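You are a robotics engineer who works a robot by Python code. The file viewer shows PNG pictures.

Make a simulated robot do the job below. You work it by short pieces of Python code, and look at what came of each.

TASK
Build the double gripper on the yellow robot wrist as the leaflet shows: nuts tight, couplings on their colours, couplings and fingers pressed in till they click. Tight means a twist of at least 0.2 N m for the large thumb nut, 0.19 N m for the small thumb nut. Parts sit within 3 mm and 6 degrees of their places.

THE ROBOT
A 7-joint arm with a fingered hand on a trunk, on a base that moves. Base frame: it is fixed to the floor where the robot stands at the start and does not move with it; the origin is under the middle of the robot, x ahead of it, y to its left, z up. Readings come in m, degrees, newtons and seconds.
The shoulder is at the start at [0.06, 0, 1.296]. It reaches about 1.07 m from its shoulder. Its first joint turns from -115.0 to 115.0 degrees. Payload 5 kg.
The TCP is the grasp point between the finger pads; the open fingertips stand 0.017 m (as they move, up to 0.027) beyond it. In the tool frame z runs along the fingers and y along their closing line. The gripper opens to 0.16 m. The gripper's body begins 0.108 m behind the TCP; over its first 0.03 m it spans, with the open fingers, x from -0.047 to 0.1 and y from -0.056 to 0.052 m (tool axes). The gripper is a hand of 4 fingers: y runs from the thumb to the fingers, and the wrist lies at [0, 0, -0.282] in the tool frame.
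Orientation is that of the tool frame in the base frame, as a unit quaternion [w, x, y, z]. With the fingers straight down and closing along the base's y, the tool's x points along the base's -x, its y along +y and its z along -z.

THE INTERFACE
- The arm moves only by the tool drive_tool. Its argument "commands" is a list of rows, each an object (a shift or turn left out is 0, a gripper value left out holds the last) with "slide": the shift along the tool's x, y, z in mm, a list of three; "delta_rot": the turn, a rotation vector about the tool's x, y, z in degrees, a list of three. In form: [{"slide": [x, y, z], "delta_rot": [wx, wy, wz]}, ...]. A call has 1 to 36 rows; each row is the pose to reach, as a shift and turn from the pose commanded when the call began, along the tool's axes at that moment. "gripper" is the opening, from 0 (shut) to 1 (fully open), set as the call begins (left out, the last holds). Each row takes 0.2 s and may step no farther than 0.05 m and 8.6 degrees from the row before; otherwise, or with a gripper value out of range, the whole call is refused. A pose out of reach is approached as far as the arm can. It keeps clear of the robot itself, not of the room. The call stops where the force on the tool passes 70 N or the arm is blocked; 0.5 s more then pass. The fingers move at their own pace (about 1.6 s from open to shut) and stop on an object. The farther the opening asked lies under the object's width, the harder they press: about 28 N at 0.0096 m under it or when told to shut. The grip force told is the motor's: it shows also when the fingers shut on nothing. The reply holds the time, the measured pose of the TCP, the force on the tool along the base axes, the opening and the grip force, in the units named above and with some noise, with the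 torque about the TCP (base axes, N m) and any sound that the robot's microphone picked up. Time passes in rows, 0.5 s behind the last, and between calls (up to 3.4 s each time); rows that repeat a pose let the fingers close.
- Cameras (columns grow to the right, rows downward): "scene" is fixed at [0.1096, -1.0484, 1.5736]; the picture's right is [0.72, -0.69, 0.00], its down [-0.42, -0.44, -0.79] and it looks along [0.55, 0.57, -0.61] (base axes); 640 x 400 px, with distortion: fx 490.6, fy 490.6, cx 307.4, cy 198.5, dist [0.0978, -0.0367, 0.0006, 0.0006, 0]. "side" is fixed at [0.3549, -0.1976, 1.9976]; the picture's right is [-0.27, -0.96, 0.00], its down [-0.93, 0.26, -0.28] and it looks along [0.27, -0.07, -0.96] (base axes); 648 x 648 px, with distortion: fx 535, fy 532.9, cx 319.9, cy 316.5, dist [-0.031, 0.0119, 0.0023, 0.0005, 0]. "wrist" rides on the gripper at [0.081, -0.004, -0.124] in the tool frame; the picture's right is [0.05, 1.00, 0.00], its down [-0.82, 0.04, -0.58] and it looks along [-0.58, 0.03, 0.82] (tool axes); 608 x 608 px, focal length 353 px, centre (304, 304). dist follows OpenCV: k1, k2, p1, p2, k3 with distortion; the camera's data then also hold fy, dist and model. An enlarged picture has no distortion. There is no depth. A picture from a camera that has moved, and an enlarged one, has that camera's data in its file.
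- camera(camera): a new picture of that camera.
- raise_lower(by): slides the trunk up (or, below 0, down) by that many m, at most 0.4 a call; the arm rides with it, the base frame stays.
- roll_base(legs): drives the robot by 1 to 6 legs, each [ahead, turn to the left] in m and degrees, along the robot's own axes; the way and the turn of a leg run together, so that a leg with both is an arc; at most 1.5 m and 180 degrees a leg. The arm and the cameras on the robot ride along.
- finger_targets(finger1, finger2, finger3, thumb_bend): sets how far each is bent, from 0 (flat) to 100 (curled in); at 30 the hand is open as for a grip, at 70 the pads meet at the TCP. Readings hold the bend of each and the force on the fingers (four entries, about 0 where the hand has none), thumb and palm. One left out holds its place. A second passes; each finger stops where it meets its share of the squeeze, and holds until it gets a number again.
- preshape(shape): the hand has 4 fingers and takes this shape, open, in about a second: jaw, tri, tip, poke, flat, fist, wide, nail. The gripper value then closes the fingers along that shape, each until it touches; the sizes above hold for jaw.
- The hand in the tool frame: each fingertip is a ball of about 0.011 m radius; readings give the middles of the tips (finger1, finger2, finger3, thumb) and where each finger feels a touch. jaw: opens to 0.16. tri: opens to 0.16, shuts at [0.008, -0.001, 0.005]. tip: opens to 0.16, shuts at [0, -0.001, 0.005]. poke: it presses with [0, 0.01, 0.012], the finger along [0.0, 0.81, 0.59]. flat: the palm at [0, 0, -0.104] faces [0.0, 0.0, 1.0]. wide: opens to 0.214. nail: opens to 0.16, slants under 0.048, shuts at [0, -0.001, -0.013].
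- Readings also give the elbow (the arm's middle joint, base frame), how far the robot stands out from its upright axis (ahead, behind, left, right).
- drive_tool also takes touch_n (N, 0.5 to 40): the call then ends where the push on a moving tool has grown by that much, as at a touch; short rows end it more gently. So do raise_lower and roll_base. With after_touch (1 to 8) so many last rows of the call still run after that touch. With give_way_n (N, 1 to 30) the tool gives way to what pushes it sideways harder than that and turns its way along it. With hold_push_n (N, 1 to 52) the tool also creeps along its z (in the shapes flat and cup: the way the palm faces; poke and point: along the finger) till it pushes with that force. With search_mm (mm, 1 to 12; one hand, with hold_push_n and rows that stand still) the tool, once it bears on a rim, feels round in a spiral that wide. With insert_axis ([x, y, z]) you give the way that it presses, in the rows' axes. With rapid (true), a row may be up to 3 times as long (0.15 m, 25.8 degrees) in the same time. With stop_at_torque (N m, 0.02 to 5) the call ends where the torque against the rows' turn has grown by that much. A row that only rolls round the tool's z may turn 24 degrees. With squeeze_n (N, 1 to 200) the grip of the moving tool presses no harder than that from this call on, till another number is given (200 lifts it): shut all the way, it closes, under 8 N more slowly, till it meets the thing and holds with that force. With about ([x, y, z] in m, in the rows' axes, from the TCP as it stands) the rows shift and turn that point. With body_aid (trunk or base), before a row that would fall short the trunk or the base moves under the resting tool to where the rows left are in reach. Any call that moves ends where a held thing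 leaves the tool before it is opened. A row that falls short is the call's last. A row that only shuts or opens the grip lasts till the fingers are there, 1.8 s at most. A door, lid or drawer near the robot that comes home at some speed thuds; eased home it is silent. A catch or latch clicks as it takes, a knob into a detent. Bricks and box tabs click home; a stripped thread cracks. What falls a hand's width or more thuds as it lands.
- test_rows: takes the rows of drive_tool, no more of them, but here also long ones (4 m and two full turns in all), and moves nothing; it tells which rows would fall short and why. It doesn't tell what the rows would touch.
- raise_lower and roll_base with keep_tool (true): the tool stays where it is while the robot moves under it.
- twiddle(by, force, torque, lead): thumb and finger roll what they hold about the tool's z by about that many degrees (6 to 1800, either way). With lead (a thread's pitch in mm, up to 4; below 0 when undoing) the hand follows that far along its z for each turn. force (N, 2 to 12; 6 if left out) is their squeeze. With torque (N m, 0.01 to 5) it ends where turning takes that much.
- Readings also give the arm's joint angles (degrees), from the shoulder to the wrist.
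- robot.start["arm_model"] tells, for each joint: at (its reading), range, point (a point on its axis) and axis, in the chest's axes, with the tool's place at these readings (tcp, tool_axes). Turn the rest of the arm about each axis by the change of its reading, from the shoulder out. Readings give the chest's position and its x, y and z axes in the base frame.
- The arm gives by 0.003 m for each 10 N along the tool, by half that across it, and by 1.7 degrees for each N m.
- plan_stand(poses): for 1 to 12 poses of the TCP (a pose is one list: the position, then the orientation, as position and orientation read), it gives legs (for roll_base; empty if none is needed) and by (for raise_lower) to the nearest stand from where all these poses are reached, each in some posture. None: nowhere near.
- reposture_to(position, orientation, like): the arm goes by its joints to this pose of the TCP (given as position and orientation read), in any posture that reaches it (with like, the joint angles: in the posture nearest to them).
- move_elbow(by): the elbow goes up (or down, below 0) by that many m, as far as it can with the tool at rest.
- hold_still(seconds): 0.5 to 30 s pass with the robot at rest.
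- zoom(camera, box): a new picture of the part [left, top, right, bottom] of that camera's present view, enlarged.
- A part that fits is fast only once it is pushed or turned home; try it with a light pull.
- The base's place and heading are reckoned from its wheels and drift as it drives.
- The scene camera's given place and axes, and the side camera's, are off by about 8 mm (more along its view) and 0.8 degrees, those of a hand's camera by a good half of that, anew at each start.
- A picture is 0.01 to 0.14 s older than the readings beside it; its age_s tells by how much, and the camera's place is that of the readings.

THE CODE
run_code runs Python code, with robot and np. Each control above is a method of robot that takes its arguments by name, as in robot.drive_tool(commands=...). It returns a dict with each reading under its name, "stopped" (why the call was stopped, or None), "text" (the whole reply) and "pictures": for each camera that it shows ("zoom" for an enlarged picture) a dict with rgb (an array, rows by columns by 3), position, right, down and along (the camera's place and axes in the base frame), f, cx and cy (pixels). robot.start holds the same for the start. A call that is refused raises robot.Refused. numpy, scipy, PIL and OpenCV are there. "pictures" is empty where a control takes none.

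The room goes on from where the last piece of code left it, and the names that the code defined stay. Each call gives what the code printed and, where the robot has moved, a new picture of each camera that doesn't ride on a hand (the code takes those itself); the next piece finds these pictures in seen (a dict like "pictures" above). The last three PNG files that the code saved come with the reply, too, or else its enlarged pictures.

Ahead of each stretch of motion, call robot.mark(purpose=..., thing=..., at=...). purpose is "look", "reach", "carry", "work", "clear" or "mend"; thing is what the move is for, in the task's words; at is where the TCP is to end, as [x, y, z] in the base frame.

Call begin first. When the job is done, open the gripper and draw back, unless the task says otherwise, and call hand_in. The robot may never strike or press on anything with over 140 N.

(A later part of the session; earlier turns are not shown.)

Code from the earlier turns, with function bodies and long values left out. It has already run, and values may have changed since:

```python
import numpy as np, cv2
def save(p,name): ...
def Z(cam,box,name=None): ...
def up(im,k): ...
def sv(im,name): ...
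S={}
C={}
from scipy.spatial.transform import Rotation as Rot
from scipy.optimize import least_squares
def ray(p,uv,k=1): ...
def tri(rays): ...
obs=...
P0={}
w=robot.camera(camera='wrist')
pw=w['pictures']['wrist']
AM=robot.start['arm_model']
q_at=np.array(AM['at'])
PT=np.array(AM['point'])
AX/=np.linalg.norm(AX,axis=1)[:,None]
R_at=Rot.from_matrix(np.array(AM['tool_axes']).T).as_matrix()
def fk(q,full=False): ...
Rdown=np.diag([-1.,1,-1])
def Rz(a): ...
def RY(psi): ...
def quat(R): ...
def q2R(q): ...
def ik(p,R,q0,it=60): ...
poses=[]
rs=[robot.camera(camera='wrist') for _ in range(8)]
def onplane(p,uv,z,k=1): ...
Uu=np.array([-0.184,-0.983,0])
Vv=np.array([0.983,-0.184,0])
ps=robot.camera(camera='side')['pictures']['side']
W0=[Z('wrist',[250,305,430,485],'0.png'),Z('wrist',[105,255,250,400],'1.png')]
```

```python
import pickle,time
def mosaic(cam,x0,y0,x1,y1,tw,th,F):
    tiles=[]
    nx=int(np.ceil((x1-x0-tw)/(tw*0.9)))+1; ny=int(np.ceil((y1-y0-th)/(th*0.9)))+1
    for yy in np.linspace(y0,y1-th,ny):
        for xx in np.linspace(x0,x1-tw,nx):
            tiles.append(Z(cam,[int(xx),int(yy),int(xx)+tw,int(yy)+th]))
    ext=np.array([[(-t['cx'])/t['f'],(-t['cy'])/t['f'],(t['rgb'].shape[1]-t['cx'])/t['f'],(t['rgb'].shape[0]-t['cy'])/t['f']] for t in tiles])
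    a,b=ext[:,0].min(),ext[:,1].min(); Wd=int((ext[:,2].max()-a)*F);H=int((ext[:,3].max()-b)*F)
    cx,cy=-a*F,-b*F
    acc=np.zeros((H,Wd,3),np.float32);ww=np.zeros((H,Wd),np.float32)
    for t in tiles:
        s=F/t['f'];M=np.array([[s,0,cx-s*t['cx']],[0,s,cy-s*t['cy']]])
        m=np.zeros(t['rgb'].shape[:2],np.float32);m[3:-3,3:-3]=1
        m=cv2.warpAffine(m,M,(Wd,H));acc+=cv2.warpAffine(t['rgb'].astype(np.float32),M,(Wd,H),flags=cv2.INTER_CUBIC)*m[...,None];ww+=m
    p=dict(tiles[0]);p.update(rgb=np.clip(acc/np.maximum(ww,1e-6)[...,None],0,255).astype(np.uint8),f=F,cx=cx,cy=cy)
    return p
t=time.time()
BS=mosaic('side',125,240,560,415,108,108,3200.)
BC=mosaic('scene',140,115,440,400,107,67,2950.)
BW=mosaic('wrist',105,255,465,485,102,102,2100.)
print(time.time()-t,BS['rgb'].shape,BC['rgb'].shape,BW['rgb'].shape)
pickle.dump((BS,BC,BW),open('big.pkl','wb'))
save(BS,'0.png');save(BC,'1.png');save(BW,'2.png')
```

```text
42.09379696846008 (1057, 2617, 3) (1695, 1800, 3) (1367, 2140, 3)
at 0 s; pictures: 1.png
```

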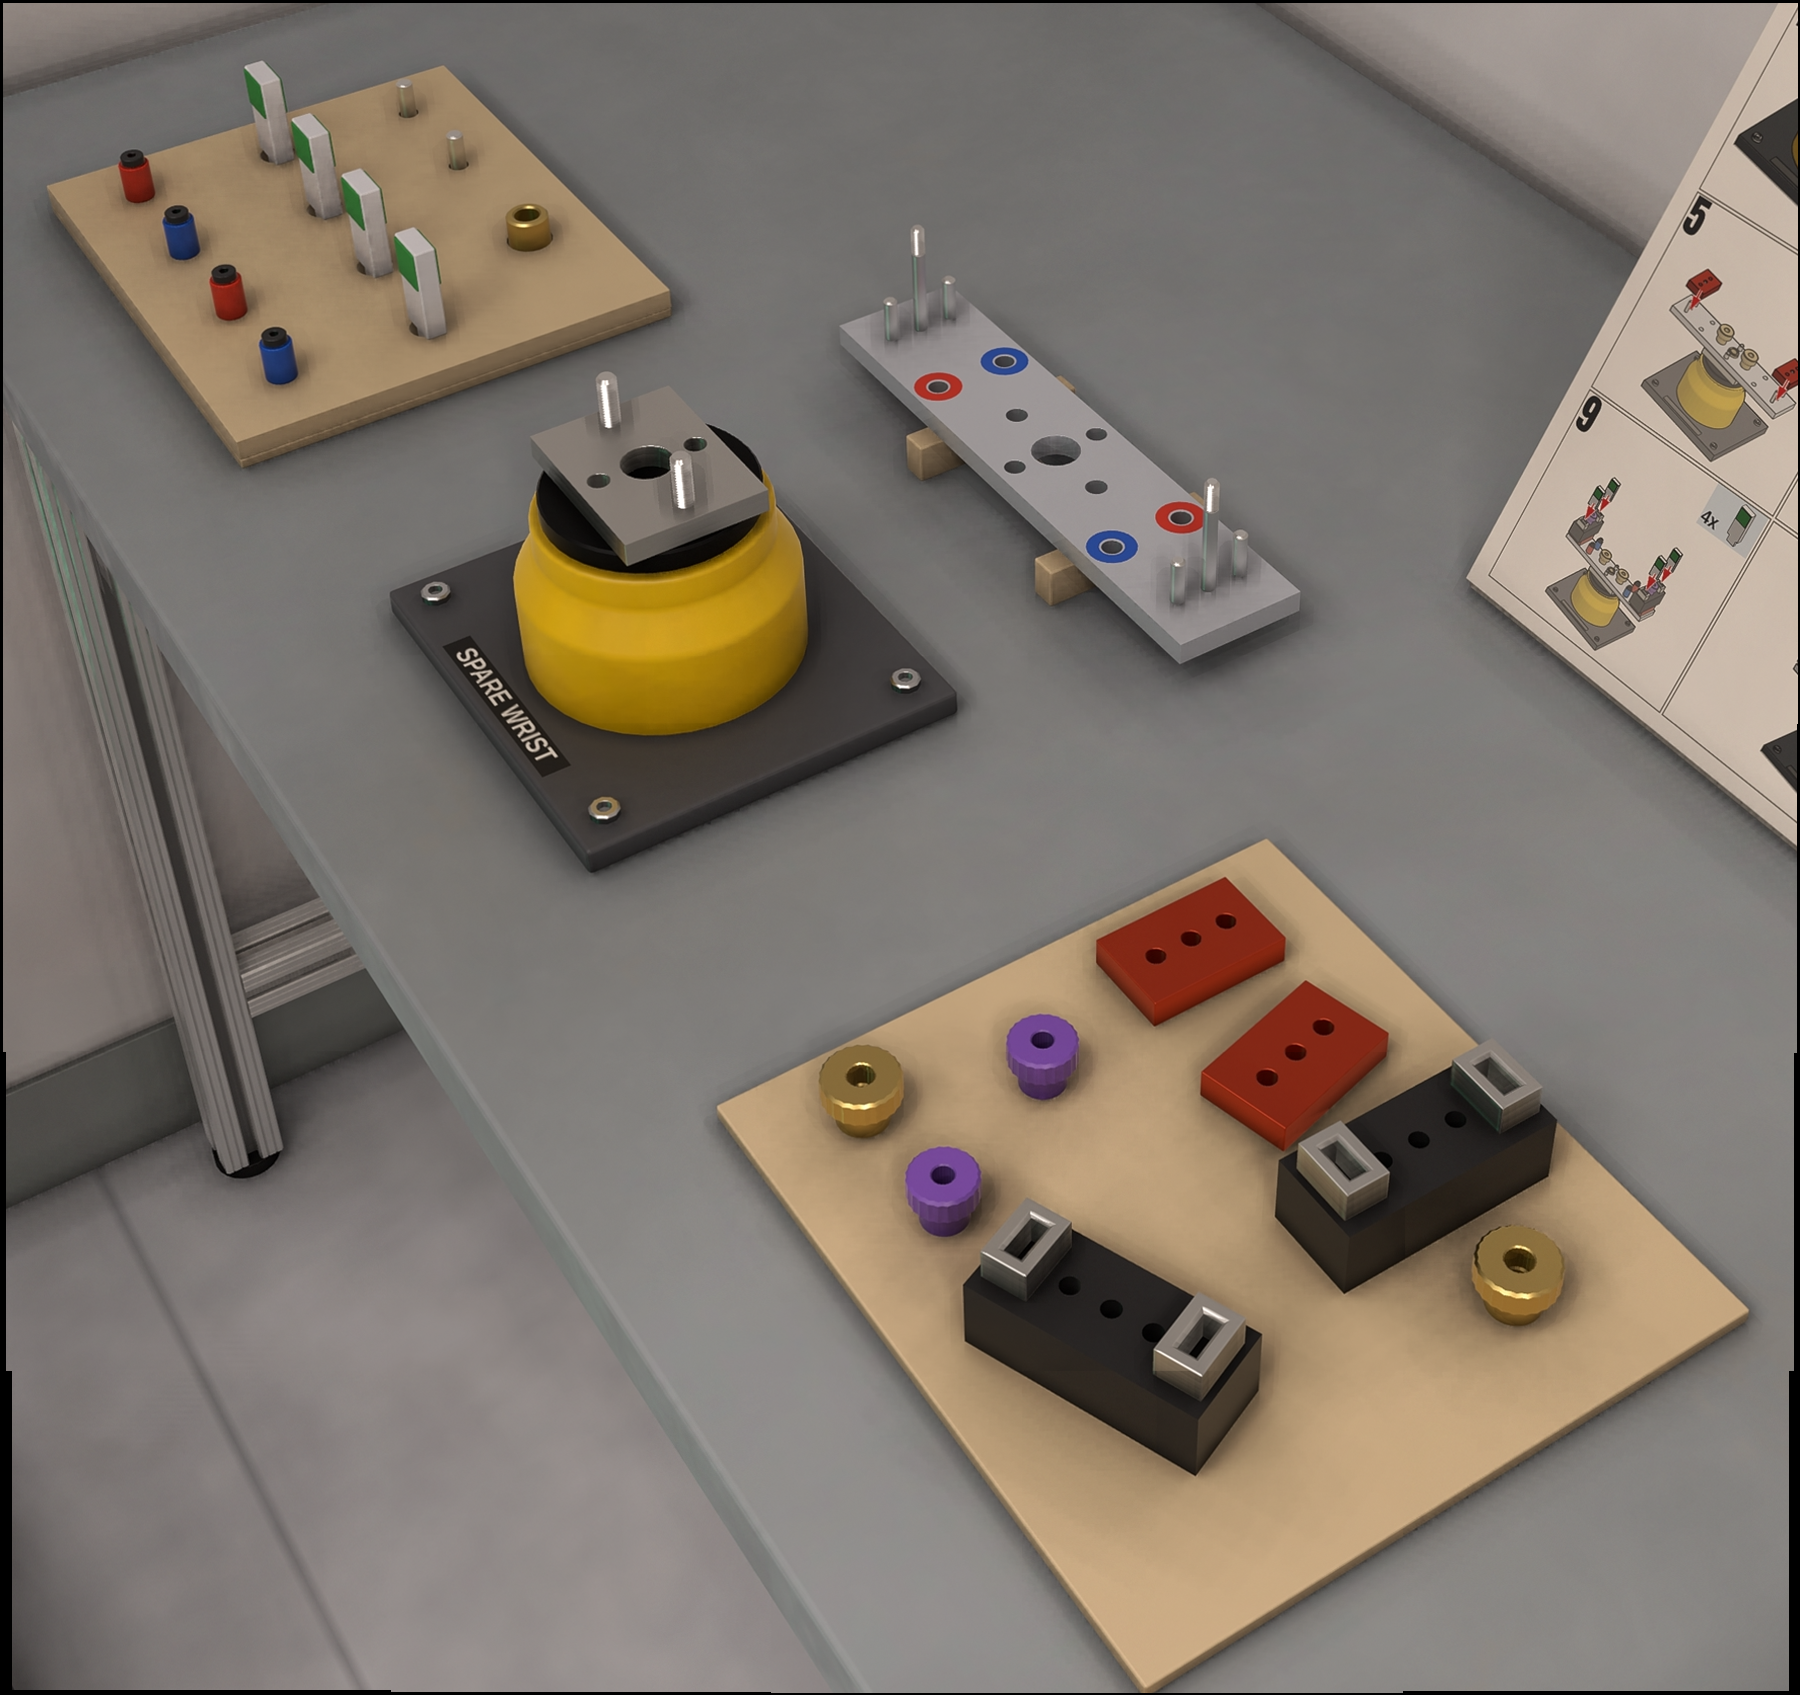

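```python
def unk(uv,k): return ((uv[0]+.5)/k-.5,(uv[1]+.5)/k-.5)
def camR(p):
    M=np.array([p['right'],p['down'],p['along']]).T
    U_,_,Vt=np.linalg.svd(M); return U_@Vt
# observation: (kind, picture pose, name, normalised xy, sigma(normalised), epoch)
OB={}
def addob(vid,kind,p,name,uv,sig=1.0,ep=1):
    OB[(vid,name)]=dict(kind=kind,R=camR(p),t=np.array(p['position']),name=name,xy=np.array([(uv[0]-p['cx'])/p['f'],(uv[1]-p['cy'])/p['f']]),sig=sig/p['f'],ep=ep,vid=vid)
for g in obs:
    for n,(a,b) in obs[g].items():
        addob('S0','side',S[g],n,unk(a,1.7),0.8);addob('C0','scene',C[g],n,unk(b,2),0.8)
for n,uv in dict(scNR=(250,74),scNL=(546,131),scFR=(184,260),wN=(397,304),wC=(381,334),wF=(366,363),wNR=(314,260),wNL=(487,290),wFR=(277,360),blueR=(157,403),redR=(144,438),redL=(376,437),blueL=(358,470),pC=(260,437),pN=(270,416),pF=(251,458),pR=(211,430),pL=(309,445),pFR=(33,434),pNR=(47,372),pNL=(486,440)).items(): addob('W0','wrist',W0[0],n,uv,1,0)
for n,uv in dict(n2=(313,228),L2=(455,254),n1=(386,362),s2N=(260,432),s2C=(268,459),s2F=(276,485),s1N=(423,461),s1C=(420,486),s1F=(417,511),g2C=(83,227),g1C=(95,464),g1F=(96,490),tNL=(565,150),tFL=(495,571)).items(): addob('W0','wrist',W0[1],n,uv,1,0)
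CAL={k:np.zeros(6) for k in ['side','scene','wrist']}; CAL['base']=np.zeros(3)
P={k:v.copy() for k,v in P0.items()}
LEVEL=[['d1','d2'],['f1','f2','f3','f4'],['c1','c2','c3','c4'],['bFL','bFR','bNR','bNL'],['pFL','pFR','pNR','pNL','pC','pF','pN','pL','pR','blueL','redL','redR','blueR'],['wFL','wFR','wNR','wNL','wC','wF','wN'],['scFR','scNR','scNL'],['s1F','s1C','s1N','s2F','s2C','s2N'],['g1F','g1C','g1N','g2L','g2C','g2R'],['L1','L2'],['n1','n2'],['tFL','tFR','tNR','tNL'],['g1sF','g1sN','g2sL','g2sR']]
def corr(kind,R,t,cal,ep=1):
    c=cal[kind]; R2=R@Rot.from_rotvec(c[3:]).as_matrix(); t2=t+R@c[:3]
    if ep==0 and kind=='wrist':
        b=cal['base'];Rb=Rot.from_rotvec([0,0,b[2]]).as_matrix();R2=Rb@R2;t2=Rb@t2+[b[0],b[1],0]
    return R2,t2
EXTRA=[]
def bundle(basesig=(1e-5,1e-5,1e-5),verbose=True):
    names=sorted({o['name'] for o in OB.values()});ix={n:i for i,n in enumerate(names)}
    ol=list(OB.values());oi=np.array([ix[o['name']] for o in ol]);XY=np.array([o['xy'] for o in ol]);SG=np.array([o['sig'] for o in ol])
    vids=sorted({o['vid'] for o in ol});vo={v:next(o for o in ol if o['vid']==v) for v in vids};vi=np.array([vids.index(o['vid']) for o in ol])
    def unp(x): return dict(side=x[:6],scene=x[6:12],wrist=x[12:18],base=x[18:21]),x[21:].reshape(-1,3)
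    def res(x,raw=False):
        cal,X=unp(x)
        Rt=[corr(vo[v]['kind'],vo[v]['R'],vo[v]['t'],cal,vo[v]['ep']) for v in vids]
        Rs=np.array([a for a,b in Rt])[vi];ts=np.array([b for a,b in Rt])[vi]
        c=np.einsum('nji,nj->ni',Rs,X[oi]-ts);e=(c[:,:2]/c[:,2:]-XY)
        if raw: return e*c[:,2:]*1000
        out=[(e/SG[:,None]).ravel()]
        for k,s in [('side',1),('scene',1),('wrist',.55)]:
            out.append(cal[k]/(s*np.array([.006,.006,.01,.01,.01,.01])))
        out.append(cal['base']/np.array(basesig))
        for L in LEVEL:
            z=X[[ix[n] for n in L if n in ix],2]
            if len(z):out.append((z-z.mean())/0.0002)
        for f in EXTRA: out.append(f(cal,lambda n:X[ix[n]]))
        return np.concatenate(out)
    x0=np.r_[CAL['side'],CAL['scene'],CAL['wrist'],CAL['base'],np.array([P[n] for n in names]).ravel()]
    s=least_squares(res,x0,loss='soft_l1',f_scale=2,x_scale=1e-3,max_nfev=40)
    cal,X=unp(s.x);CAL.update({k:v.copy() for k,v in cal.items()})
    for n in names:P[n]=X[ix[n]].copy()
    e=res(s.x,True)
    if verbose:
        sd=np.sqrt(np.diag(np.linalg.inv(s.jac.T@s.jac)))
        for j,k in enumerate(['side','scene','wrist']):print(k,cal[k][:3]*1000,np.degrees(cal[k][3:]),'sd',(sd[6*j:6*j+3]*1000).round(2))
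        print('base',cal['base'],'sd wC',sd[21+3*ix['wC']:24+3*ix['wC']]*1000)
        for j,v in enumerate(vids):
            ee=e[vi==j];print(v,len(ee),'rms mm',np.sqrt((ee**2).mean()).round(3),'mean',ee.mean(0).round(2),[(o['name'],np.round(q,1).tolist()) for o,q,w in zip(ol,e,vi) if w==j and np.abs(q).max()>0.7])
bundle()
for n in P: print(n,P[n],round(P[n]@Uu,4),round(P[n]@Vv,4))
```

```text
side [0.0598 3.3546 1.0497] [ 0.2749 -0.051   0.2903] sd [4.03 4.09 6.58]
scene [ 0.4504  8.9332 -2.5511] [-0.4508 -0.5951  0.4866] sd [4.29 4.05 6.19]
wrist [ 0.8947  2.9042 -1.3629] [ 0.5085  0.0434 -0.0628] sd [2.78 3.26 4.36]
base [0. 0. 0.] sd wC [4.8907 3.6405 5.978 ]
C0 69 rms mm 0.31 mean [-0.01  0.  ] [('pFL', [-1.5, -0.1]), ('wNR', [-1.2, 0.5]), ('wNL', [-0.8, -0.3]), ('pstL', [0.9, -0.4]), ('g1sN', [-0.3, 1.1])]
S0 69 rms mm 0.168 mean [0.01 0.  ] [('pNR', [0.8, -0.0])]
W0 35 rms mm 0.898 mean [0.02 0.23] [('wF', [0.1, -0.8]), ('wNR', [0.6, 5.1]), ('wNL', [0.1, 5.1]), ('pNR', [1.1, 0.3])]
d1 [0.7672 0.0901 0.8304] -0.2297 0.7376
d2 [0.7561 0.0313 0.8304] -0.1699 0.7375
bush [ 0.7416 -0.0471  0.827 ] -0.0902 0.7377
f1 [0.6969 0.1016 0.8632] -0.2281 0.6664
f2 [0.6863 0.0435 0.8631] -0.169 0.6666
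f3 [ 0.6752 -0.0151  0.8631] -0.1094 0.6665
f4 [ 0.6641 -0.0733  0.8632] -0.0501 0.6663
c1 [0.6303 0.1157 0.8361] -0.2298 0.5983
c2 [0.6191 0.0572 0.836 ] -0.1701 0.5981
c3 [ 0.6081 -0.0015  0.836 ] -0.1104 0.598
c4 [ 0.5971 -0.0603  0.836 ] -0.0506 0.598
bFL [0.8076 0.1172 0.8132] -0.2638 0.7723
bFR [ 0.7614 -0.1268  0.8133] -0.0154 0.7718
bNR [ 0.5565 -0.0893  0.8133] -0.0146 0.5634
bNL [0.6027 0.1561 0.8132] -0.2644 0.5638
pFL [ 0.8434 -0.2286  0.8255] 0.0695 0.8711
pFR [ 0.795  -0.4828  0.8255] 0.3283 0.8703
pNR [ 0.7385 -0.4727  0.8255] 0.3288 0.8129
pNL [ 0.7864 -0.2179  0.8256] 0.0695 0.8131
pC [ 0.7908 -0.3502  0.8256] 0.1987 0.8418
pF [ 0.811  -0.3538  0.8256] 0.1985 0.8623
pN [ 0.7708 -0.3462  0.8256] 0.1985 0.8214
pL [ 0.7965 -0.3207  0.8256] 0.1687 0.8419
pR [ 0.7854 -0.3795  0.8256] 0.2285 0.8419
blueL [ 0.8198 -0.2886  0.8256] 0.1328 0.8589
redL [ 0.7866 -0.2824  0.8256] 0.1328 0.8252
redR [ 0.7955 -0.4179  0.8256] 0.2645 0.8588
blueR [ 0.7621 -0.4116  0.8256] 0.2643 0.8249
wFL [ 0.6464 -0.2826  0.897 ] 0.1588 0.6874
wFR [ 0.6314 -0.3604  0.8971] 0.2381 0.687
wNR [ 0.5725 -0.3495  0.8969] 0.2382 0.627
wNL [ 0.5876 -0.2716  0.8968] 0.1589 0.6276
wC [ 0.6102 -0.3157  0.8971] 0.198 0.6579
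wF [ 0.6303 -0.3194  0.8971] 0.198 0.6783
wN [ 0.59   -0.3115  0.8971] 0.1977 0.6373
stL [ 0.6153 -0.2862  0.9189] 0.1681 0.6575
stR [ 0.6042 -0.3446  0.9185] 0.2276 0.6574
scFR [ 0.6596 -0.4012  0.8124] 0.273 0.7222
scNR [ 0.5323 -0.3771  0.8125] 0.2728 0.5926
scNL [ 0.5599 -0.2302  0.8124] 0.1233 0.5927
pstL [ 0.8115 -0.2449  0.8778] 0.0914 0.8427
pstR [ 0.7709 -0.4558  0.8771] 0.3062 0.8416
ppNL [ 0.7959 -0.2415  0.8461] 0.0909 0.8268
ppNR [ 0.7564 -0.4531  0.8444] 0.3062 0.8269
ppFR [ 0.7858 -0.4587  0.845 ] 0.3063 0.8569
s1F [ 0.6516 -0.5776  0.8155] 0.4479 0.7468
s1C [ 0.6368 -0.5748  0.8156] 0.4479 0.7318
s1N [ 0.622  -0.572   0.8156] 0.4478 0.7167
s2F [ 0.6393 -0.6339  0.8156] 0.5055 0.7451
s2C [ 0.6245 -0.6349  0.8156] 0.5092 0.7307
s2N [ 0.6095 -0.6357  0.8156] 0.5127 0.7161
g1F [ 0.6287 -0.6982  0.8319] 0.5706 0.7465
g1C [ 0.614  -0.6954  0.8318] 0.5705 0.7316
g1N [ 0.5993 -0.6925  0.8318] 0.5704 0.7165
g2L [ 0.4954 -0.6581  0.8319] 0.5558 0.6081
g2C [ 0.4985 -0.673   0.8319] 0.5698 0.6138
g2R [ 0.5013 -0.6876  0.8319] 0.5836 0.6193
L1 [ 0.6051 -0.7434  0.8246] 0.6194 0.7316
L2 [ 0.5092 -0.5468  0.8246] 0.4439 0.6011
n1 [ 0.5621 -0.5777  0.8243] 0.4644 0.6589
n2 [ 0.5005 -0.5961  0.8243] 0.4938 0.6017
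tFL [ 0.7016 -0.5517  0.8028] 0.4132 0.7912
tFR [ 0.6554 -0.7967  0.8029] 0.6625 0.7909
tNR [ 0.4308 -0.754   0.8028] 0.6619 0.5622
tNL [ 0.477  -0.5091  0.8028] 0.4126 0.5626
g1sF [ 0.6443 -0.7007  0.8431] 0.5702 0.7622
g1sN [ 0.5836 -0.6892  0.8432] 0.5701 0.7005
g2sL [ 0.4924 -0.6427  0.8431] 0.5411 0.6023
g2sR [ 0.5045 -0.7033  0.8431] 0.5985 0.6253
at 0 s; pictures: none, as the robot has not moved
```

```python
for n in ['wNR','wNL']: del OB[('W0',n)]
R_tc=Rdown.T@camR(pw); t_tc=np.array([0.081,-0.004,-0.124])
LOG=[]
def brief(r,extra=()):
    print('t',r.get('time'),'stop',r.get('stopped'),'pos',r.get('position'),'F',r.get('ft_force'),'T',r.get('ft_torque'),'w',r.get('grip_width'),'gf',r.get('grip_force'),'ff',r.get('finger forces'))
    known=('time','position','orientation','ft_force','ft_torque','grip_width','grip_force','shape','bend','finger forces','fingertips','joint angles','elbow','trunk travel','robot x','stands out','chest')
    for l in r['text'].split('\n'):
        if not l.startswith(known) or l.startswith(tuple(extra)): print('   |',l)
def toolpose(p=None):
    if p is None: p=robot.camera(camera='wrist')['pictures']['wrist']
    R=camR(p)@R_tc.T
    return np.array(p['position'])-R@t_tc,R
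def note(r,extra=()):
    global LAST
    LAST=r; brief(r,extra)
    p,R=toolpose(); LOG.append((r['position'],r['orientation'],p,R))
    return r
robot.mark(purpose='reach',thing='stand in front of the yellow robot wrist',at=[0.304,-0.691,1.126])
r=note(robot.roll_base(legs=[[0,-62],[0.256,0],[0,51.4]]),('robot x','joint','chest','orient'))
print(toolpose())
```

```text
t 6.8 stop None pos [0.2939, -0.6917, 1.1256] F [-0.2, 0.1, 0.3] T [0.03, 0.03, 0.0] w 0.1599 gf 0.1 ff [0.0, 0.0, 0.0, 0.1, 0.0, 0.0]
   | orientation: [0.0, 0.098, 0.995, 0.0]
   | joint angles: [9.4, 37.6, -69.0, 115.3, 23.8, 67.5, 152.0]
   | robot x, y, heading: [0.117, -0.2239, -11.6]
   | chest position: [0.1162, -0.2229, 1.2949]
   | chest axes: [[0.9806, -0.1958, 0.0], [0.1958, 0.9806, 0.0002], [-0.0001, -0.0002, 1.0]]
(array([ 0.2942, -0.6912,  1.1267]), array([[-0.9806,  0.196 ,  0.0002],
       [ 0.196 ,  0.9806, -0.0019],
       [-0.0006, -0.0019, -1.    ]]))
at 7 s; pictures: scene, side
```

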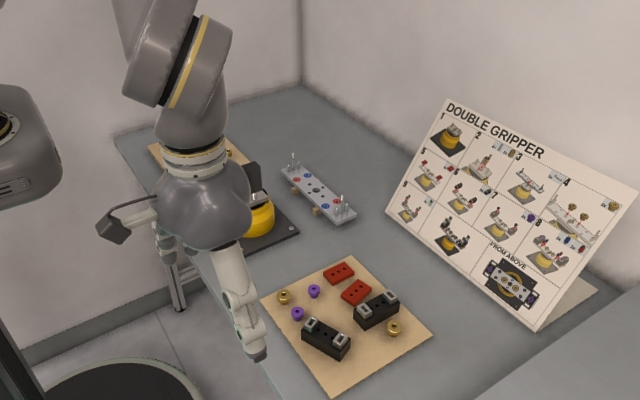

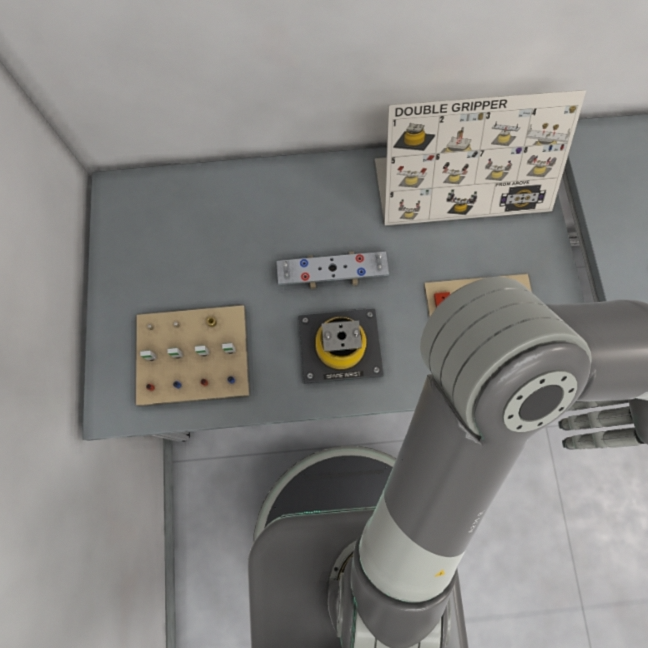

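```python
def CP(p,kind,ep=1):
    R,t=corr(kind,camR(p),np.array(p['position']),CAL,ep)
    q=dict(p);q.update(position=t,right=R[:,0],down=R[:,1],along=R[:,2]);return q
def proj(p,X):
    c=(np.asarray(X)-p['position'])@np.array([p['right'],p['down'],p['along']]).T
    return np.stack([p['cx']+p['f']*c[...,0]/c[...,2],p['cy']+p['f']*c[...,1]/c[...,2]],-1)
EZ=np.array([0,0,1.])
Uu/=np.linalg.norm(Uu);Vv/=np.linalg.norm(Vv)
def rect(p,c,hw,hh,res):
    a=np.arange(-hw,hw+res/2,res);b=np.arange(hh,-hh-res/2,-res)
    X=np.asarray(c)+a[None,:,None]*Uu+b[:,None,None]*Vv
    uv=proj(p,X).astype(np.float32)
    return cv2.remap(p['rgb'],uv[...,0],uv[...,1],cv2.INTER_CUBIC)
def samp(img,uv):
    sh=uv.shape[:-1];uv=uv.reshape(-1,2)
    from scipy.ndimage import map_coordinates
    return np.stack([map_coordinates(img[...,k],[uv[:,1],uv[:,0]],order=1,mode='nearest') for k in range(3)],-1).reshape(*sh,3)
def fimg(p):
    if 'fl' not in p or p.get('flid')!=id(p['rgb']): p['fl']=np.sqrt(cv2.GaussianBlur(p['rgb'].astype(np.float32),(0,0),0.7)+8)*16;p['flid']=id(p['rgb'])
    return p['fl']
def fitcirc(p,c,rs,search=0.0015,dr=0.0,ang=None):
    """horizontal circle(s) of radius rs about c: best centre (same height), radius change, score"""
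    im=fimg(p);c=np.array(c,float);rs=np.atleast_1d(rs)
    th=np.radians(np.arange(0,360,6) if ang is None else ang);D=np.cos(th)[:,None]*Uu+np.sin(th)[:,None]*Vv
    h=max(np.linalg.norm(c-p['position'])/p['f']*1.0,0.00008)
    def sc(cs,d):
        tot=0
        for r in rs:
            X=cs[:,None,:]+D[None]*(r+d)
            g=np.linalg.norm(samp(im,proj(p,X+D*h))-samp(im,proj(p,X-D*h)),axis=-1)
            tot=tot+np.sqrt(g+4).mean(1)
        return tot/len(rs)
    d0=0;s=search;dd=dr
    while True:
        n=max(3,int(np.ceil(s/h))) if s==search else 3
        g=np.linspace(-s,s,2*n+1);cs=(c+g[:,None,None]*Uu+g[None,:,None]*Vv).reshape(-1,3)
        ds=d0+np.linspace(-dd,dd,7) if dr else [0]
        M=np.array([sc(cs,d) for d in ds]);i,j=np.unravel_index(M.argmax(),M.shape);c=cs[j];d0=ds[i]
        s=s/n*1.2;dd=dd*0.45
        if s<0.00002:break
    return c,d0,M.max()
def drawc(im,p,c,r,col=(0,255,0),k=1):
    th=np.radians(np.arange(0,360,10));X=np.asarray(c)+r*(np.cos(th)[:,None]*Uu+np.sin(th)[:,None]*Vv)
    for q in (proj(p,X)+.5)*k-.5: cv2.circle(im,(int(q[0]*16),int(q[1]*16)),12,col,-1,cv2.LINE_AA,4)
def grid(im,hw,hh,res,step=0.01):
    im=im.copy()
    for a in np.arange(-int(hw/step),int(hw/step)+1)*step:
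        x=int(round((a+hw)/res));cv2.line(im,(x,0),(x,12),(255,255,0),1);cv2.putText(im,str(int(round(a*1000))),(x-10,26),0,0.4,(255,255,0),1)
    for b in np.arange(-int(hh/step),int(hh/step)+1)*step:
        y=int(round((hh-b)/res));cv2.line(im,(0,y),(12,y),(255,255,0),1);cv2.putText(im,str(int(round(b*1000))),(14,y+4),0,0.4,(255,255,0),1)
    return im
pw1=robot.camera(camera='wrist')['pictures']['wrist'];save(pw1,'0.png')
bs=CP(BS,'side');bc=CP(BC,'scene')
sv(np.vstack([grid(rect(q,P['pC'],0.14,0.04,0.0002),0.14,0.04,0.0002) for q in (bs,bc)]),'1.png')
sv(np.vstack([np.hstack([grid(rect(q,P[n],0.05,0.05,0.0002),0.05,0.05,0.0002) for n in ('wC','s1C','g1C')]) for q in (bs,bc)]),'2.png')
```

```text
at 7 s; pictures: 0.png, 1.png, 2.png
```

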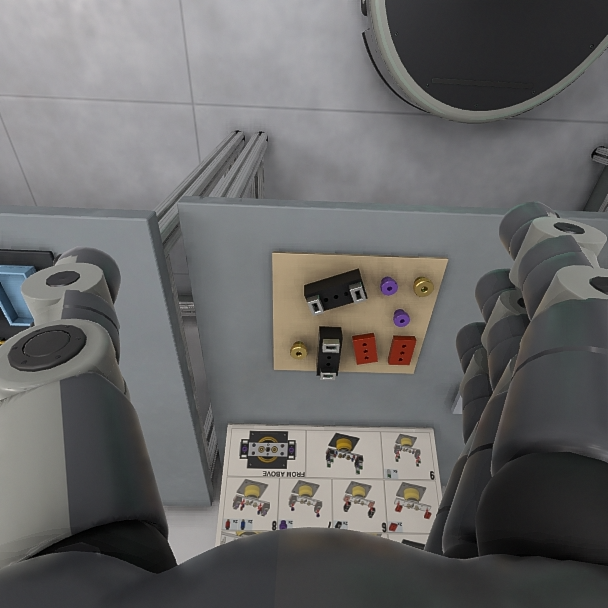

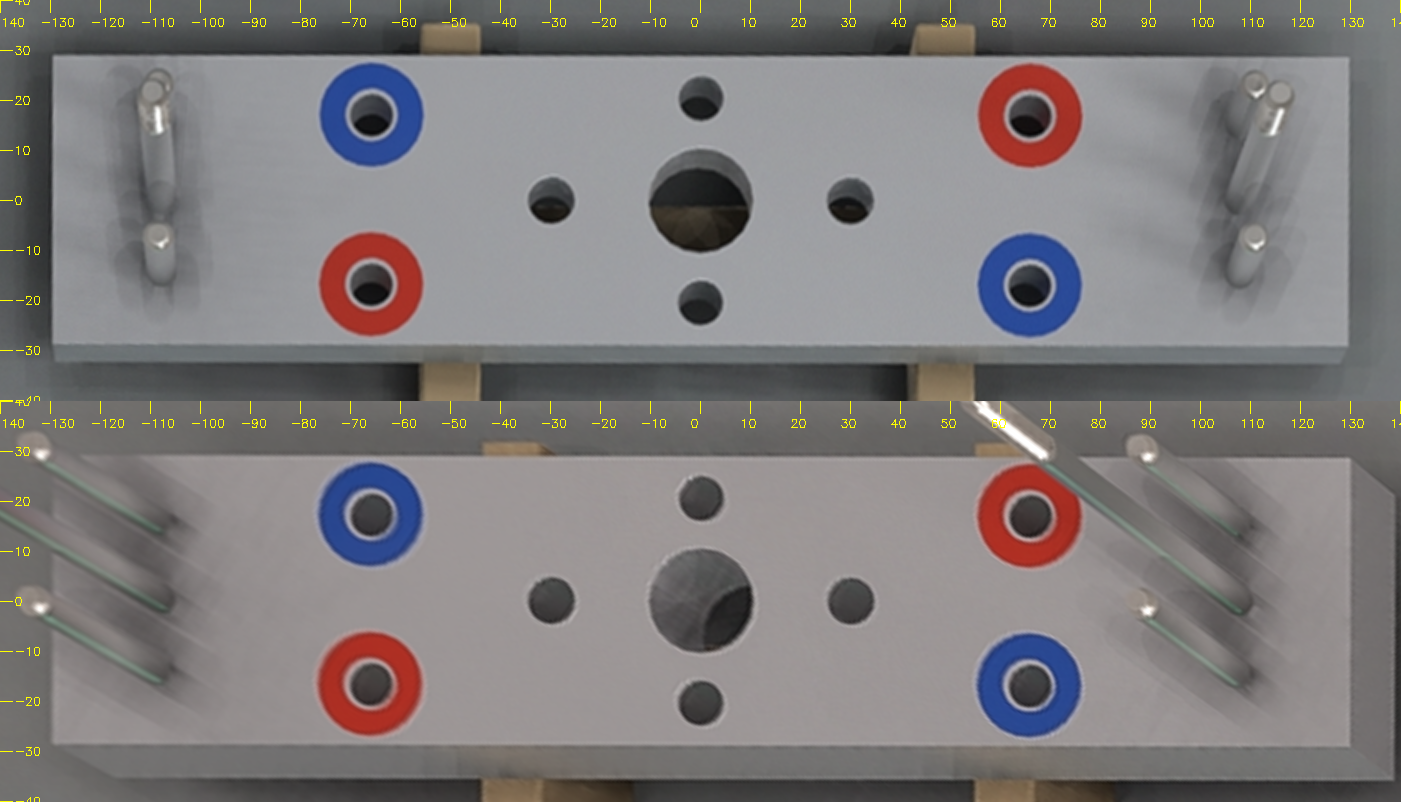

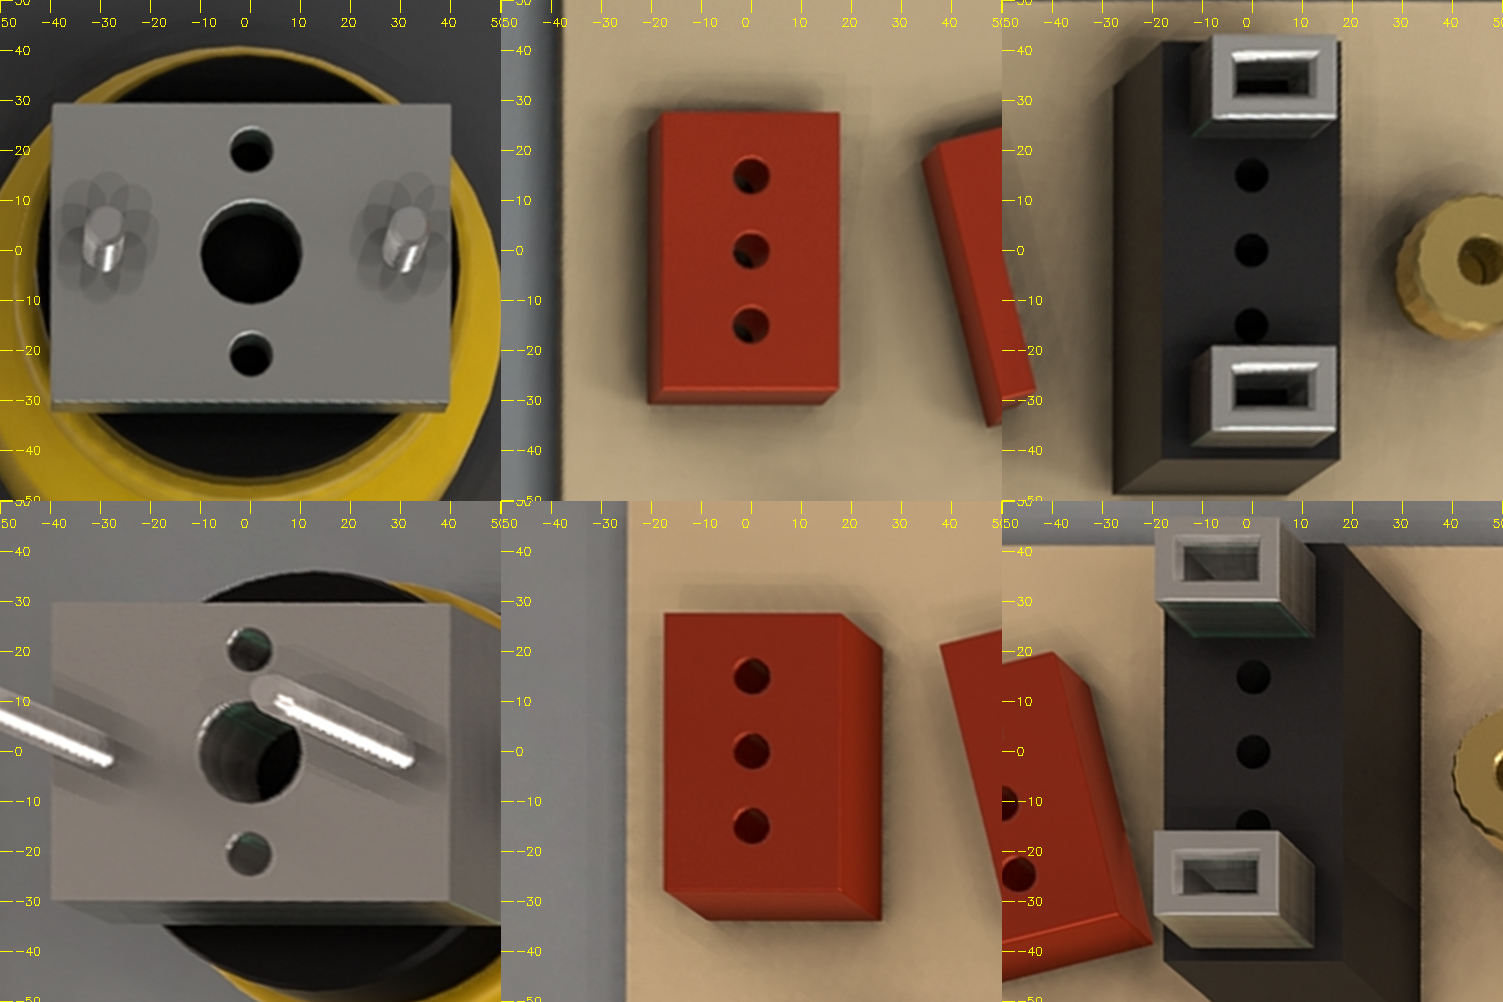

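```python
FE={}
for n in ['blueL','redL','redR','blueR']:FE[n]=[0.0104]
FE.update(pC=[.0103],pL=[.0046],pR=[.0046],pF=[.0044],pN=[.0044],wC=[.0103],wF=[.0044],wN=[.0044],L1=[.0045],L2=[.0045],n1=[.0036],n2=[.0036],bush=[.0066],d1=[.0032],d2=[.0032])
for n in ['s1F','s1C','s1N','s2F','s2C','s2N']:FE[n]=[.0036]
for n in ['g1F','g1C','g2C','g2L']:FE[n]=[.0034]
for n in ['c1','c2','c3','c4']:FE[n]=[.002]
def tile(ims,n):
    h=max(i.shape[0] for i in ims);w=max(i.shape[1] for i in ims)
    ims=[np.pad(i,((0,h-i.shape[0]),(0,w-i.shape[1]),(0,0))) for i in ims]
    while len(ims)%n:ims.append(np.zeros_like(ims[0]))
    return np.vstack([np.hstack(ims[i:i+n]) for i in range(0,len(ims),n)])
def thumb(p,c,rs,label='',hw=0.016,res=0.00016):
    im=rect(p,c,hw,hw,res).copy();m=hw/res
    for r in rs:
        for t in np.radians(np.arange(0,360,15)): cv2.circle(im,(int((m+r/res*np.cos(t))*16),int((m+r/res*np.sin(t))*16)),12,(0,255,0),-1,cv2.LINE_AA,4)
    cv2.putText(im,label,(3,14),0,0.5,(255,255,0),1);return im
for j,q in enumerate((bs,bc)):
    ims=[]
    for n,rs in FE.items():
        c,d,s=fitcirc(q,P[n],rs,0.0008,0.0005);print(n,((c-P[n])*1000).round(2)[:2],round((rs[0]+d)*1000,2),round(s,1),end=' | ')
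        ims.append(thumb(q,c,[r+d for r in rs],n))
    print();sv(tile(ims,7),f'{j}.png')
```

```text
blueL [ 0.03 -0.07] 10.24 9.0 | redL [-0.1   0.01] 10.23 9.2 | redR [-0.08 -0.17] 10.26 9.3 | blueR [-0.09 -0.25] 10.28 8.9 | pC [-0.04 -0.07] 10.22 9.6 | pL [-0.13 -0.13] 4.47 10.0 | pR [-0.14 -0.12] 4.49 9.8 | pF [-0.14 -0.29] 4.29 9.9 | pN [-0.13 -0.23] 4.31 10.3 | wC [-0.49 -0.08] 10.01 11.5 | wF [-0.56 -0.22] 4.12 11.3 | wN [-0.46 -0.45] 4.11 11.3 | L1 [ 0.03 -0.06] 4.79 8.9 | L2 [-0.34 -0.13] 4.79 7.7 | n1 [-0.01  0.01] 3.68 10.0 | n2 [-0.15  0.07] 3.72 9.4 | bush [-0.42  0.03] 5.91 8.1 | d1 [-0.14 -0.19] 3.69 6.1 | d2 [-0.14  0.21] 3.56 6.0 | s1F [-0.23  0.03] 3.47 8.9 | s1C [-0.11  0.07] 3.47 8.5 | s1N [-0.   -0.04] 3.48 8.6 | s2F [-0.12 -0.06] 3.48 8.6 | s2C [-0.28  0.05] 3.49 8.7 | s2N [-0.23  0.04] 3.48 8.7 | g1F [0.07 0.18] 3.26 8.0 | g1C [0.08 0.14] 3.27 8.8 | g2C [0.05 0.14] 3.27 8.8 | g2L [-0.15 -0.29] 3.08 7.2 | c1 [0.03 0.03] 2.02 7.0 | c2 [0.03 0.02] 2.01 7.2 | c3 [0.06 0.07] 2.04 6.9 | c4 [-0.13  0.1 ] 2.07 6.5 | 
blueL [0.31 0.03] 10.25 8.4 | redL [0.16 0.18] 10.21 8.5 | redR [-0.03  0.09] 10.13 8.1 | blueR [ 0.14 -0.1 ] 10.27 8.6 | pC [ 0.12 -0.16] 10.27 8.1 | pL [ 0.01 -0.25] 4.55 8.9 | pR [-0.04 -0.31] 4.55 8.7 | pF [ 0.02 -0.41] 4.32 8.8 | pN [ 0.02 -0.3 ] 4.37 9.1 | wC [-0.19  0.1 ] 10.02 8.5 | wF [-0.23 -0.17] 4.21 8.6 | wN [-0.17 -0.32] 4.22 7.9 | L1 [-0.27 -0.64] 4.69 9.0 | L2 [-0.6  -0.66] 4.63 8.0 | n1 [-0.01 -0.25] 3.66 9.0 | n2 [-0.23 -0.21] 3.68 8.9 | bush [-0.49 -0.72] 5.71 8.3 | d1 [-0.08 -0.53] 3.87 4.4 | d2 [ 0.04 -0.42] 3.89 4.5 | s1F [-0.14 -0.2 ] 3.44 8.2 | s1C [-0.05 -0.18] 3.41 8.1 | s1N [ 0.07 -0.28] 3.42 8.0 | s2F [-0.14 -0.21] 3.42 8.2 | s2C [-0.3  -0.11] 3.41 8.1 | s2N [-0.23 -0.1 ] 3.43 8.2 | g1F [-0.11 -0.13] 3.36 7.2 | g1C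 [-0.11 -0.18] 3.34 8.0 | g2C [-0.09 -0.2 ] 3.35 8.0 | g2L [-0.02 -0.28] 3.31 6.9 | c1 [0.02 0.57] 1.66 7.2 | c2 [0.14 0.27] 1.69 7.5 | c3 [0.13 0.08] 1.78 7.3 | c4 [-0.03  0.12] 1.69 7.3 |
at 7 s; pictures: 0.png, 1.png
```

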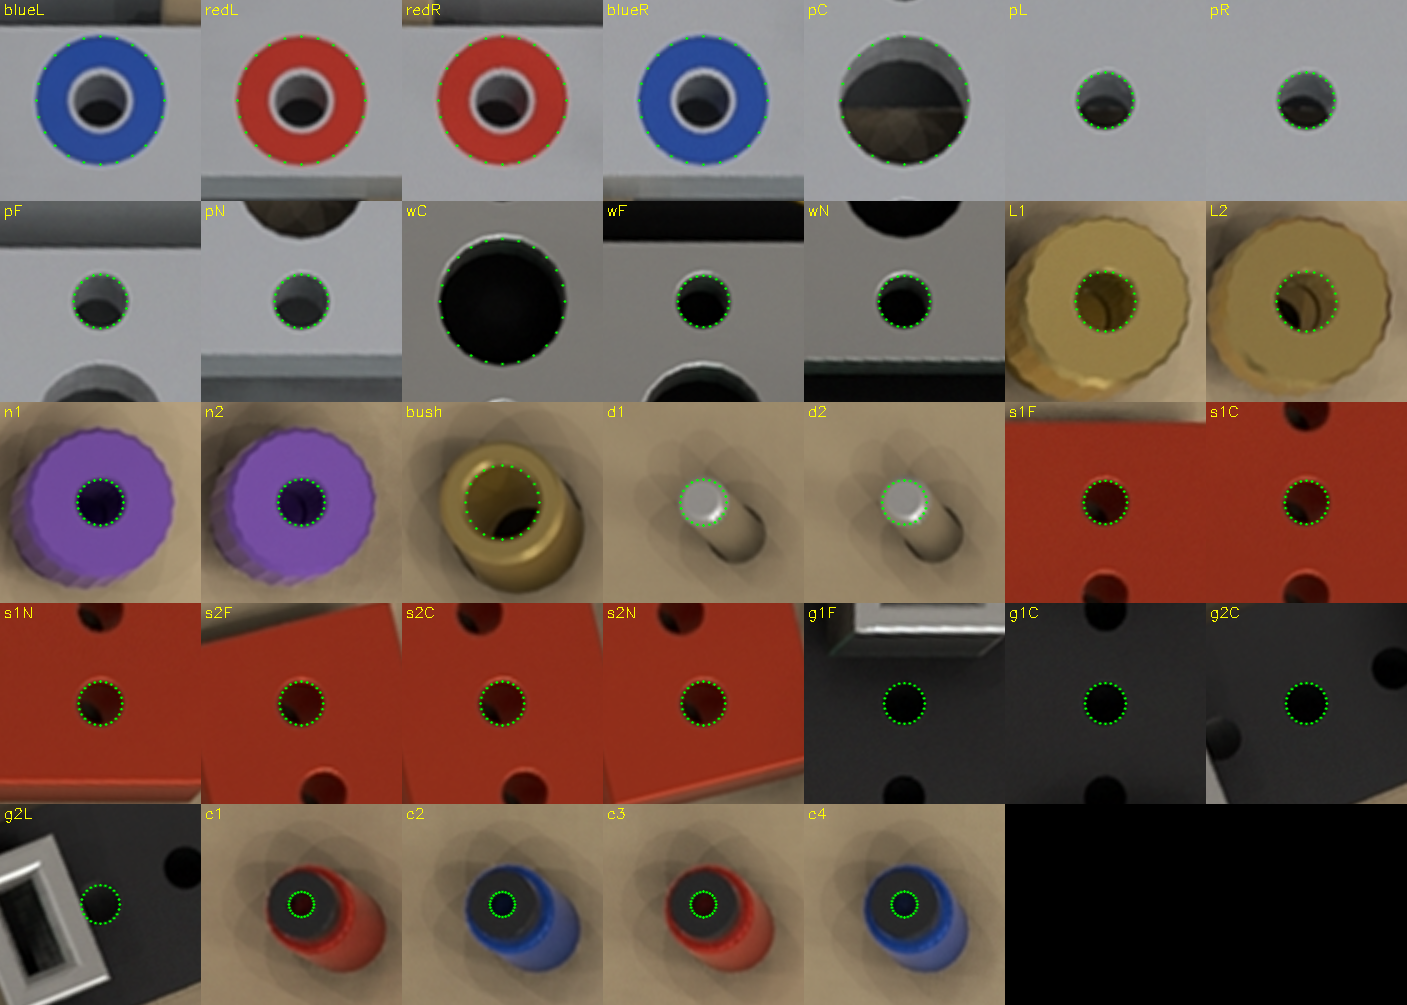

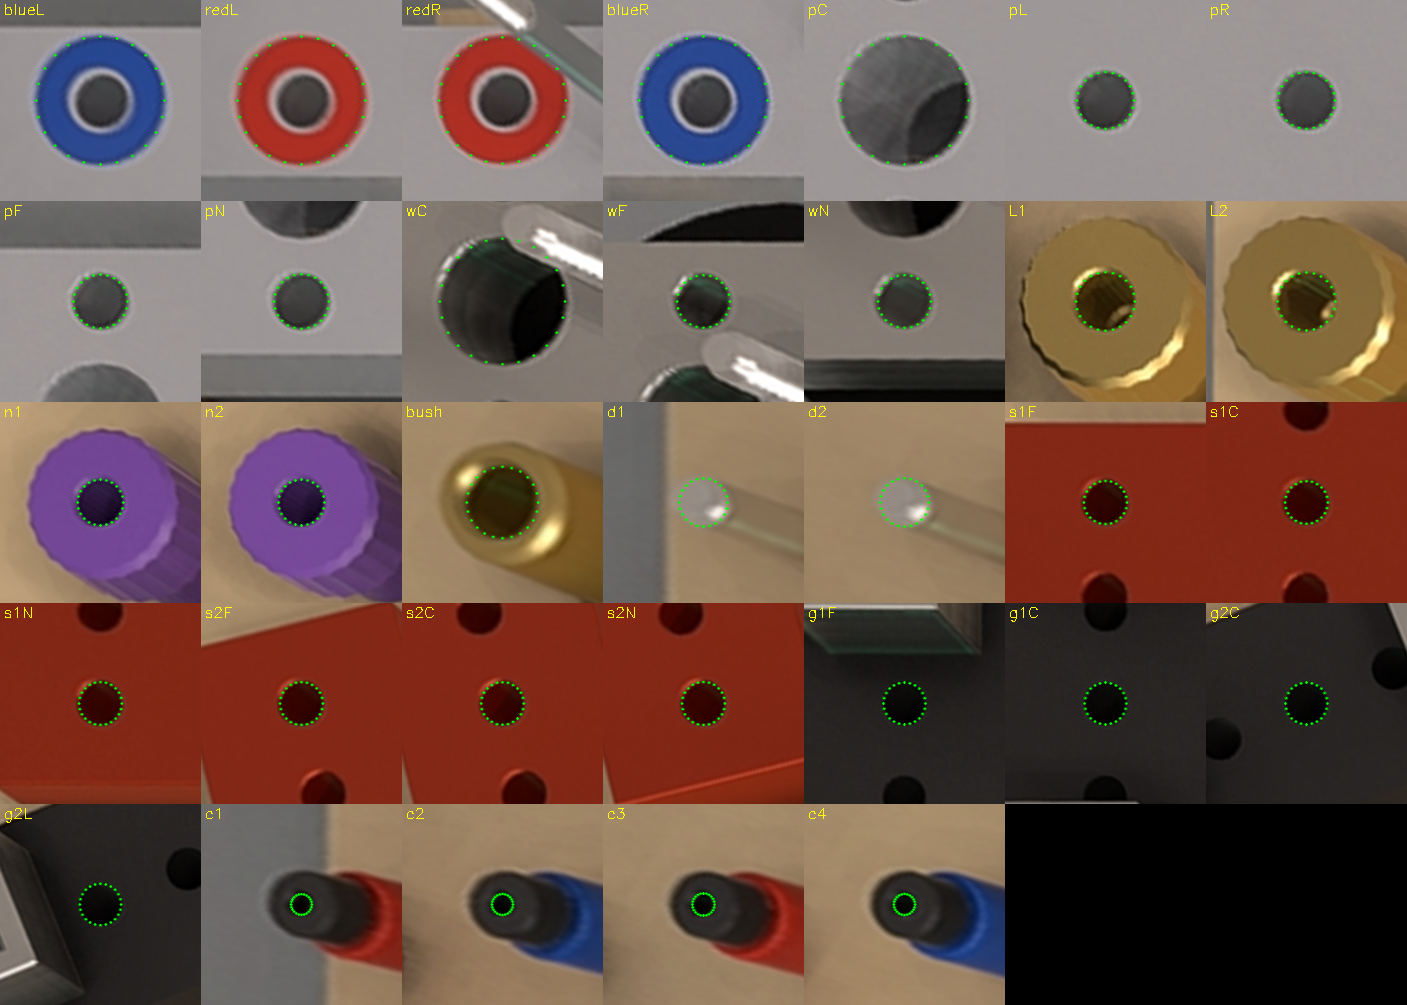

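```python
for n in ['blueL','redL','redR','blueR']:FE[n]=[0.01028]
FE.update(pC=[.01028],pL=[.00453],pR=[.00453],pF=[.00433],pN=[.00433],wC=[.01005],wF=[.00418],wN=[.00418],L1=[.00475],L2=[.00475],n1=[.0037],n2=[.0037],bush=[.00585],d1=[.0037],d2=[.0037])
for n in ['s1F','s1C','s1N','s2F','s2C','s2N']:FE[n]=[.00346]
for n in ['g1F','g1C','g2C','g2L']:FE[n]=[.00332]
for n in ['c1','c2','c3','c4']:FE[n]=[.0019]
def circscore(p,c,rs,offs,h):
    im=fimg(p);th=np.radians(np.arange(0,360,10));D=np.cos(th)[:,None]*Uu+np.sin(th)[:,None]*Vv
    X=(c+offs)[:,None,:]+D[None]*rs[0]
    return np.sqrt(np.linalg.norm(samp(im,proj(p,X+D*h))-samp(im,proj(p,X-D*h)),axis=-1)+4).mean(1)
def measure(vid,pic,kind,names,ep=1,coarse=0,search=0.001,sigmm=0.12,minscore=5.5):
    q=CP(pic,kind,ep);H,Wd=pic['rgb'].shape[:2];ims=[];off=np.zeros(3)
    names=[n for n in names if (lambda uv:8<uv[0]<Wd-8 and 8<uv[1]<H-8)(proj(q,P[n]))]
    if not names:return []
    if coarse:
        g=np.arange(-coarse,coarse+1e-6,0.0004);offs=(g[:,None,None]*Uu+g[None,:,None]*Vv).reshape(-1,3)
        s=sum(circscore(q,P[n],FE[n],offs,0.0005) for n in names);off=offs[s.argmax()];print('coarse',off*1000)
    for n in names:
        c,d,s=fitcirc(q,P[n]+off,FE[n],search,0.00025)
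        dist=np.linalg.norm(c-q['position']);ok=s>minscore or n in('d1','d2') and s>4
        if ok: addob(vid,kind,pic,n,proj(q,c),max(sigmm*1e-3*q['f']/dist,0.35)*(2 if n in('d1','d2','bush','L1','L2') else 1),ep)
        e=(c-P[n])*1000
        ims.append(thumb(q,c,[r+d for r in FE[n]],'%s %.1f %.1f s%.1f%s'%(n,e@Uu,e@Vv,s,'' if ok else ' X')))
    return ims
def wzoom(pts,margin=0.02,minw=101):
    """enlarged wrist picture that covers the points"""
    q=CP(robot.camera(camera='wrist')['pictures']['wrist'],'wrist');pts=np.atleast_2d(pts)
    uv=proj(q,pts);m=margin*q['f']/np.linalg.norm(pts-q['position'],axis=1).min()
    lo=uv.min(0)-m;hi=uv.max(0)+m;w=int(min(607,max((hi-lo).max(),minw)));c=(lo+hi)/2
    x0=int(np.clip(c[0]-w/2,0,608-w));y0=int(np.clip(c[1]-w/2,0,608-w))
    return Z('wrist',[x0,y0,x0+w,y0+w])
measure('S0',BS,'side',list(FE));measure('C0',BC,'scene',list(FE))
measure('W0',BW,'wrist',[n for n in FE if n not in('L1','g2L')],ep=0,search=0.0015)
RT=['L1','L2','n1','n2','s1F','s1C','s1N','s2F','s2C','s2N','g1F','g1C','g2C','g2L']
z1=wzoom([P[n] for n in RT]);ims=measure('W1',z1,'wrist',RT,coarse=0.016,search=0.002);sv(tile(ims,7),'0.png')
def scalecon(cal,X): return np.array([(np.linalg.norm(X('c1')-X('c4'))-0.18)/0.0004,(np.linalg.norm(X('blueL')-X('redR'))-0.132)/0.0002,(np.linalg.norm(X('redL')-X('blueR'))-0.132)/0.0002])
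EXTRA=[scalecon]
BSIG=(0.01,0.01,0.015)
bundle(BSIG)
```

```text
coarse [ 0.6392 -0.9335  0.    ]
side [ 0.7241  3.9998 -1.9687] [ 0.4138 -0.0549  0.2415] sd [3.12 3.64 4.21]
scene [ 1.3645  7.1986 -6.0617] [-0.5154 -0.5069  0.3523] sd [3.36 3.33 3.89]
wrist [ 1.9256  2.1861 -0.0458] [ 0.2777 -0.182  -0.0597] sd [2.85 2.88 4.16]
base [-0.0026 -0.003   0.0037] sd wC [3.6213 3.3326 3.9727]
C0 69 rms mm 0.32 mean [ 0.02 -0.01] [('f3', [0.7, -0.3]), ('f4', [0.7, -0.1]), ('pFL', [-1.5, -0.3]), ('wNR', [-1.1, -0.0]), ('wNL', [-0.7, -0.7]), ('pstL', [1.0, -0.4]), ('ppNR', [0.7, -0.3]), ('g1sN', [-0.3, 1.1])]
S0 69 rms mm 0.153 mean [0.01 0.03] [('pNR', [0.7, 0.0])]
W0 33 rms mm 0.234 mean [0.05 0.1 ] [('pNR', [1.2, 0.5])]
W1 14 rms mm 0.078 mean [ 0.01 -0.01] []
at 7 s; pictures: 0.png
```

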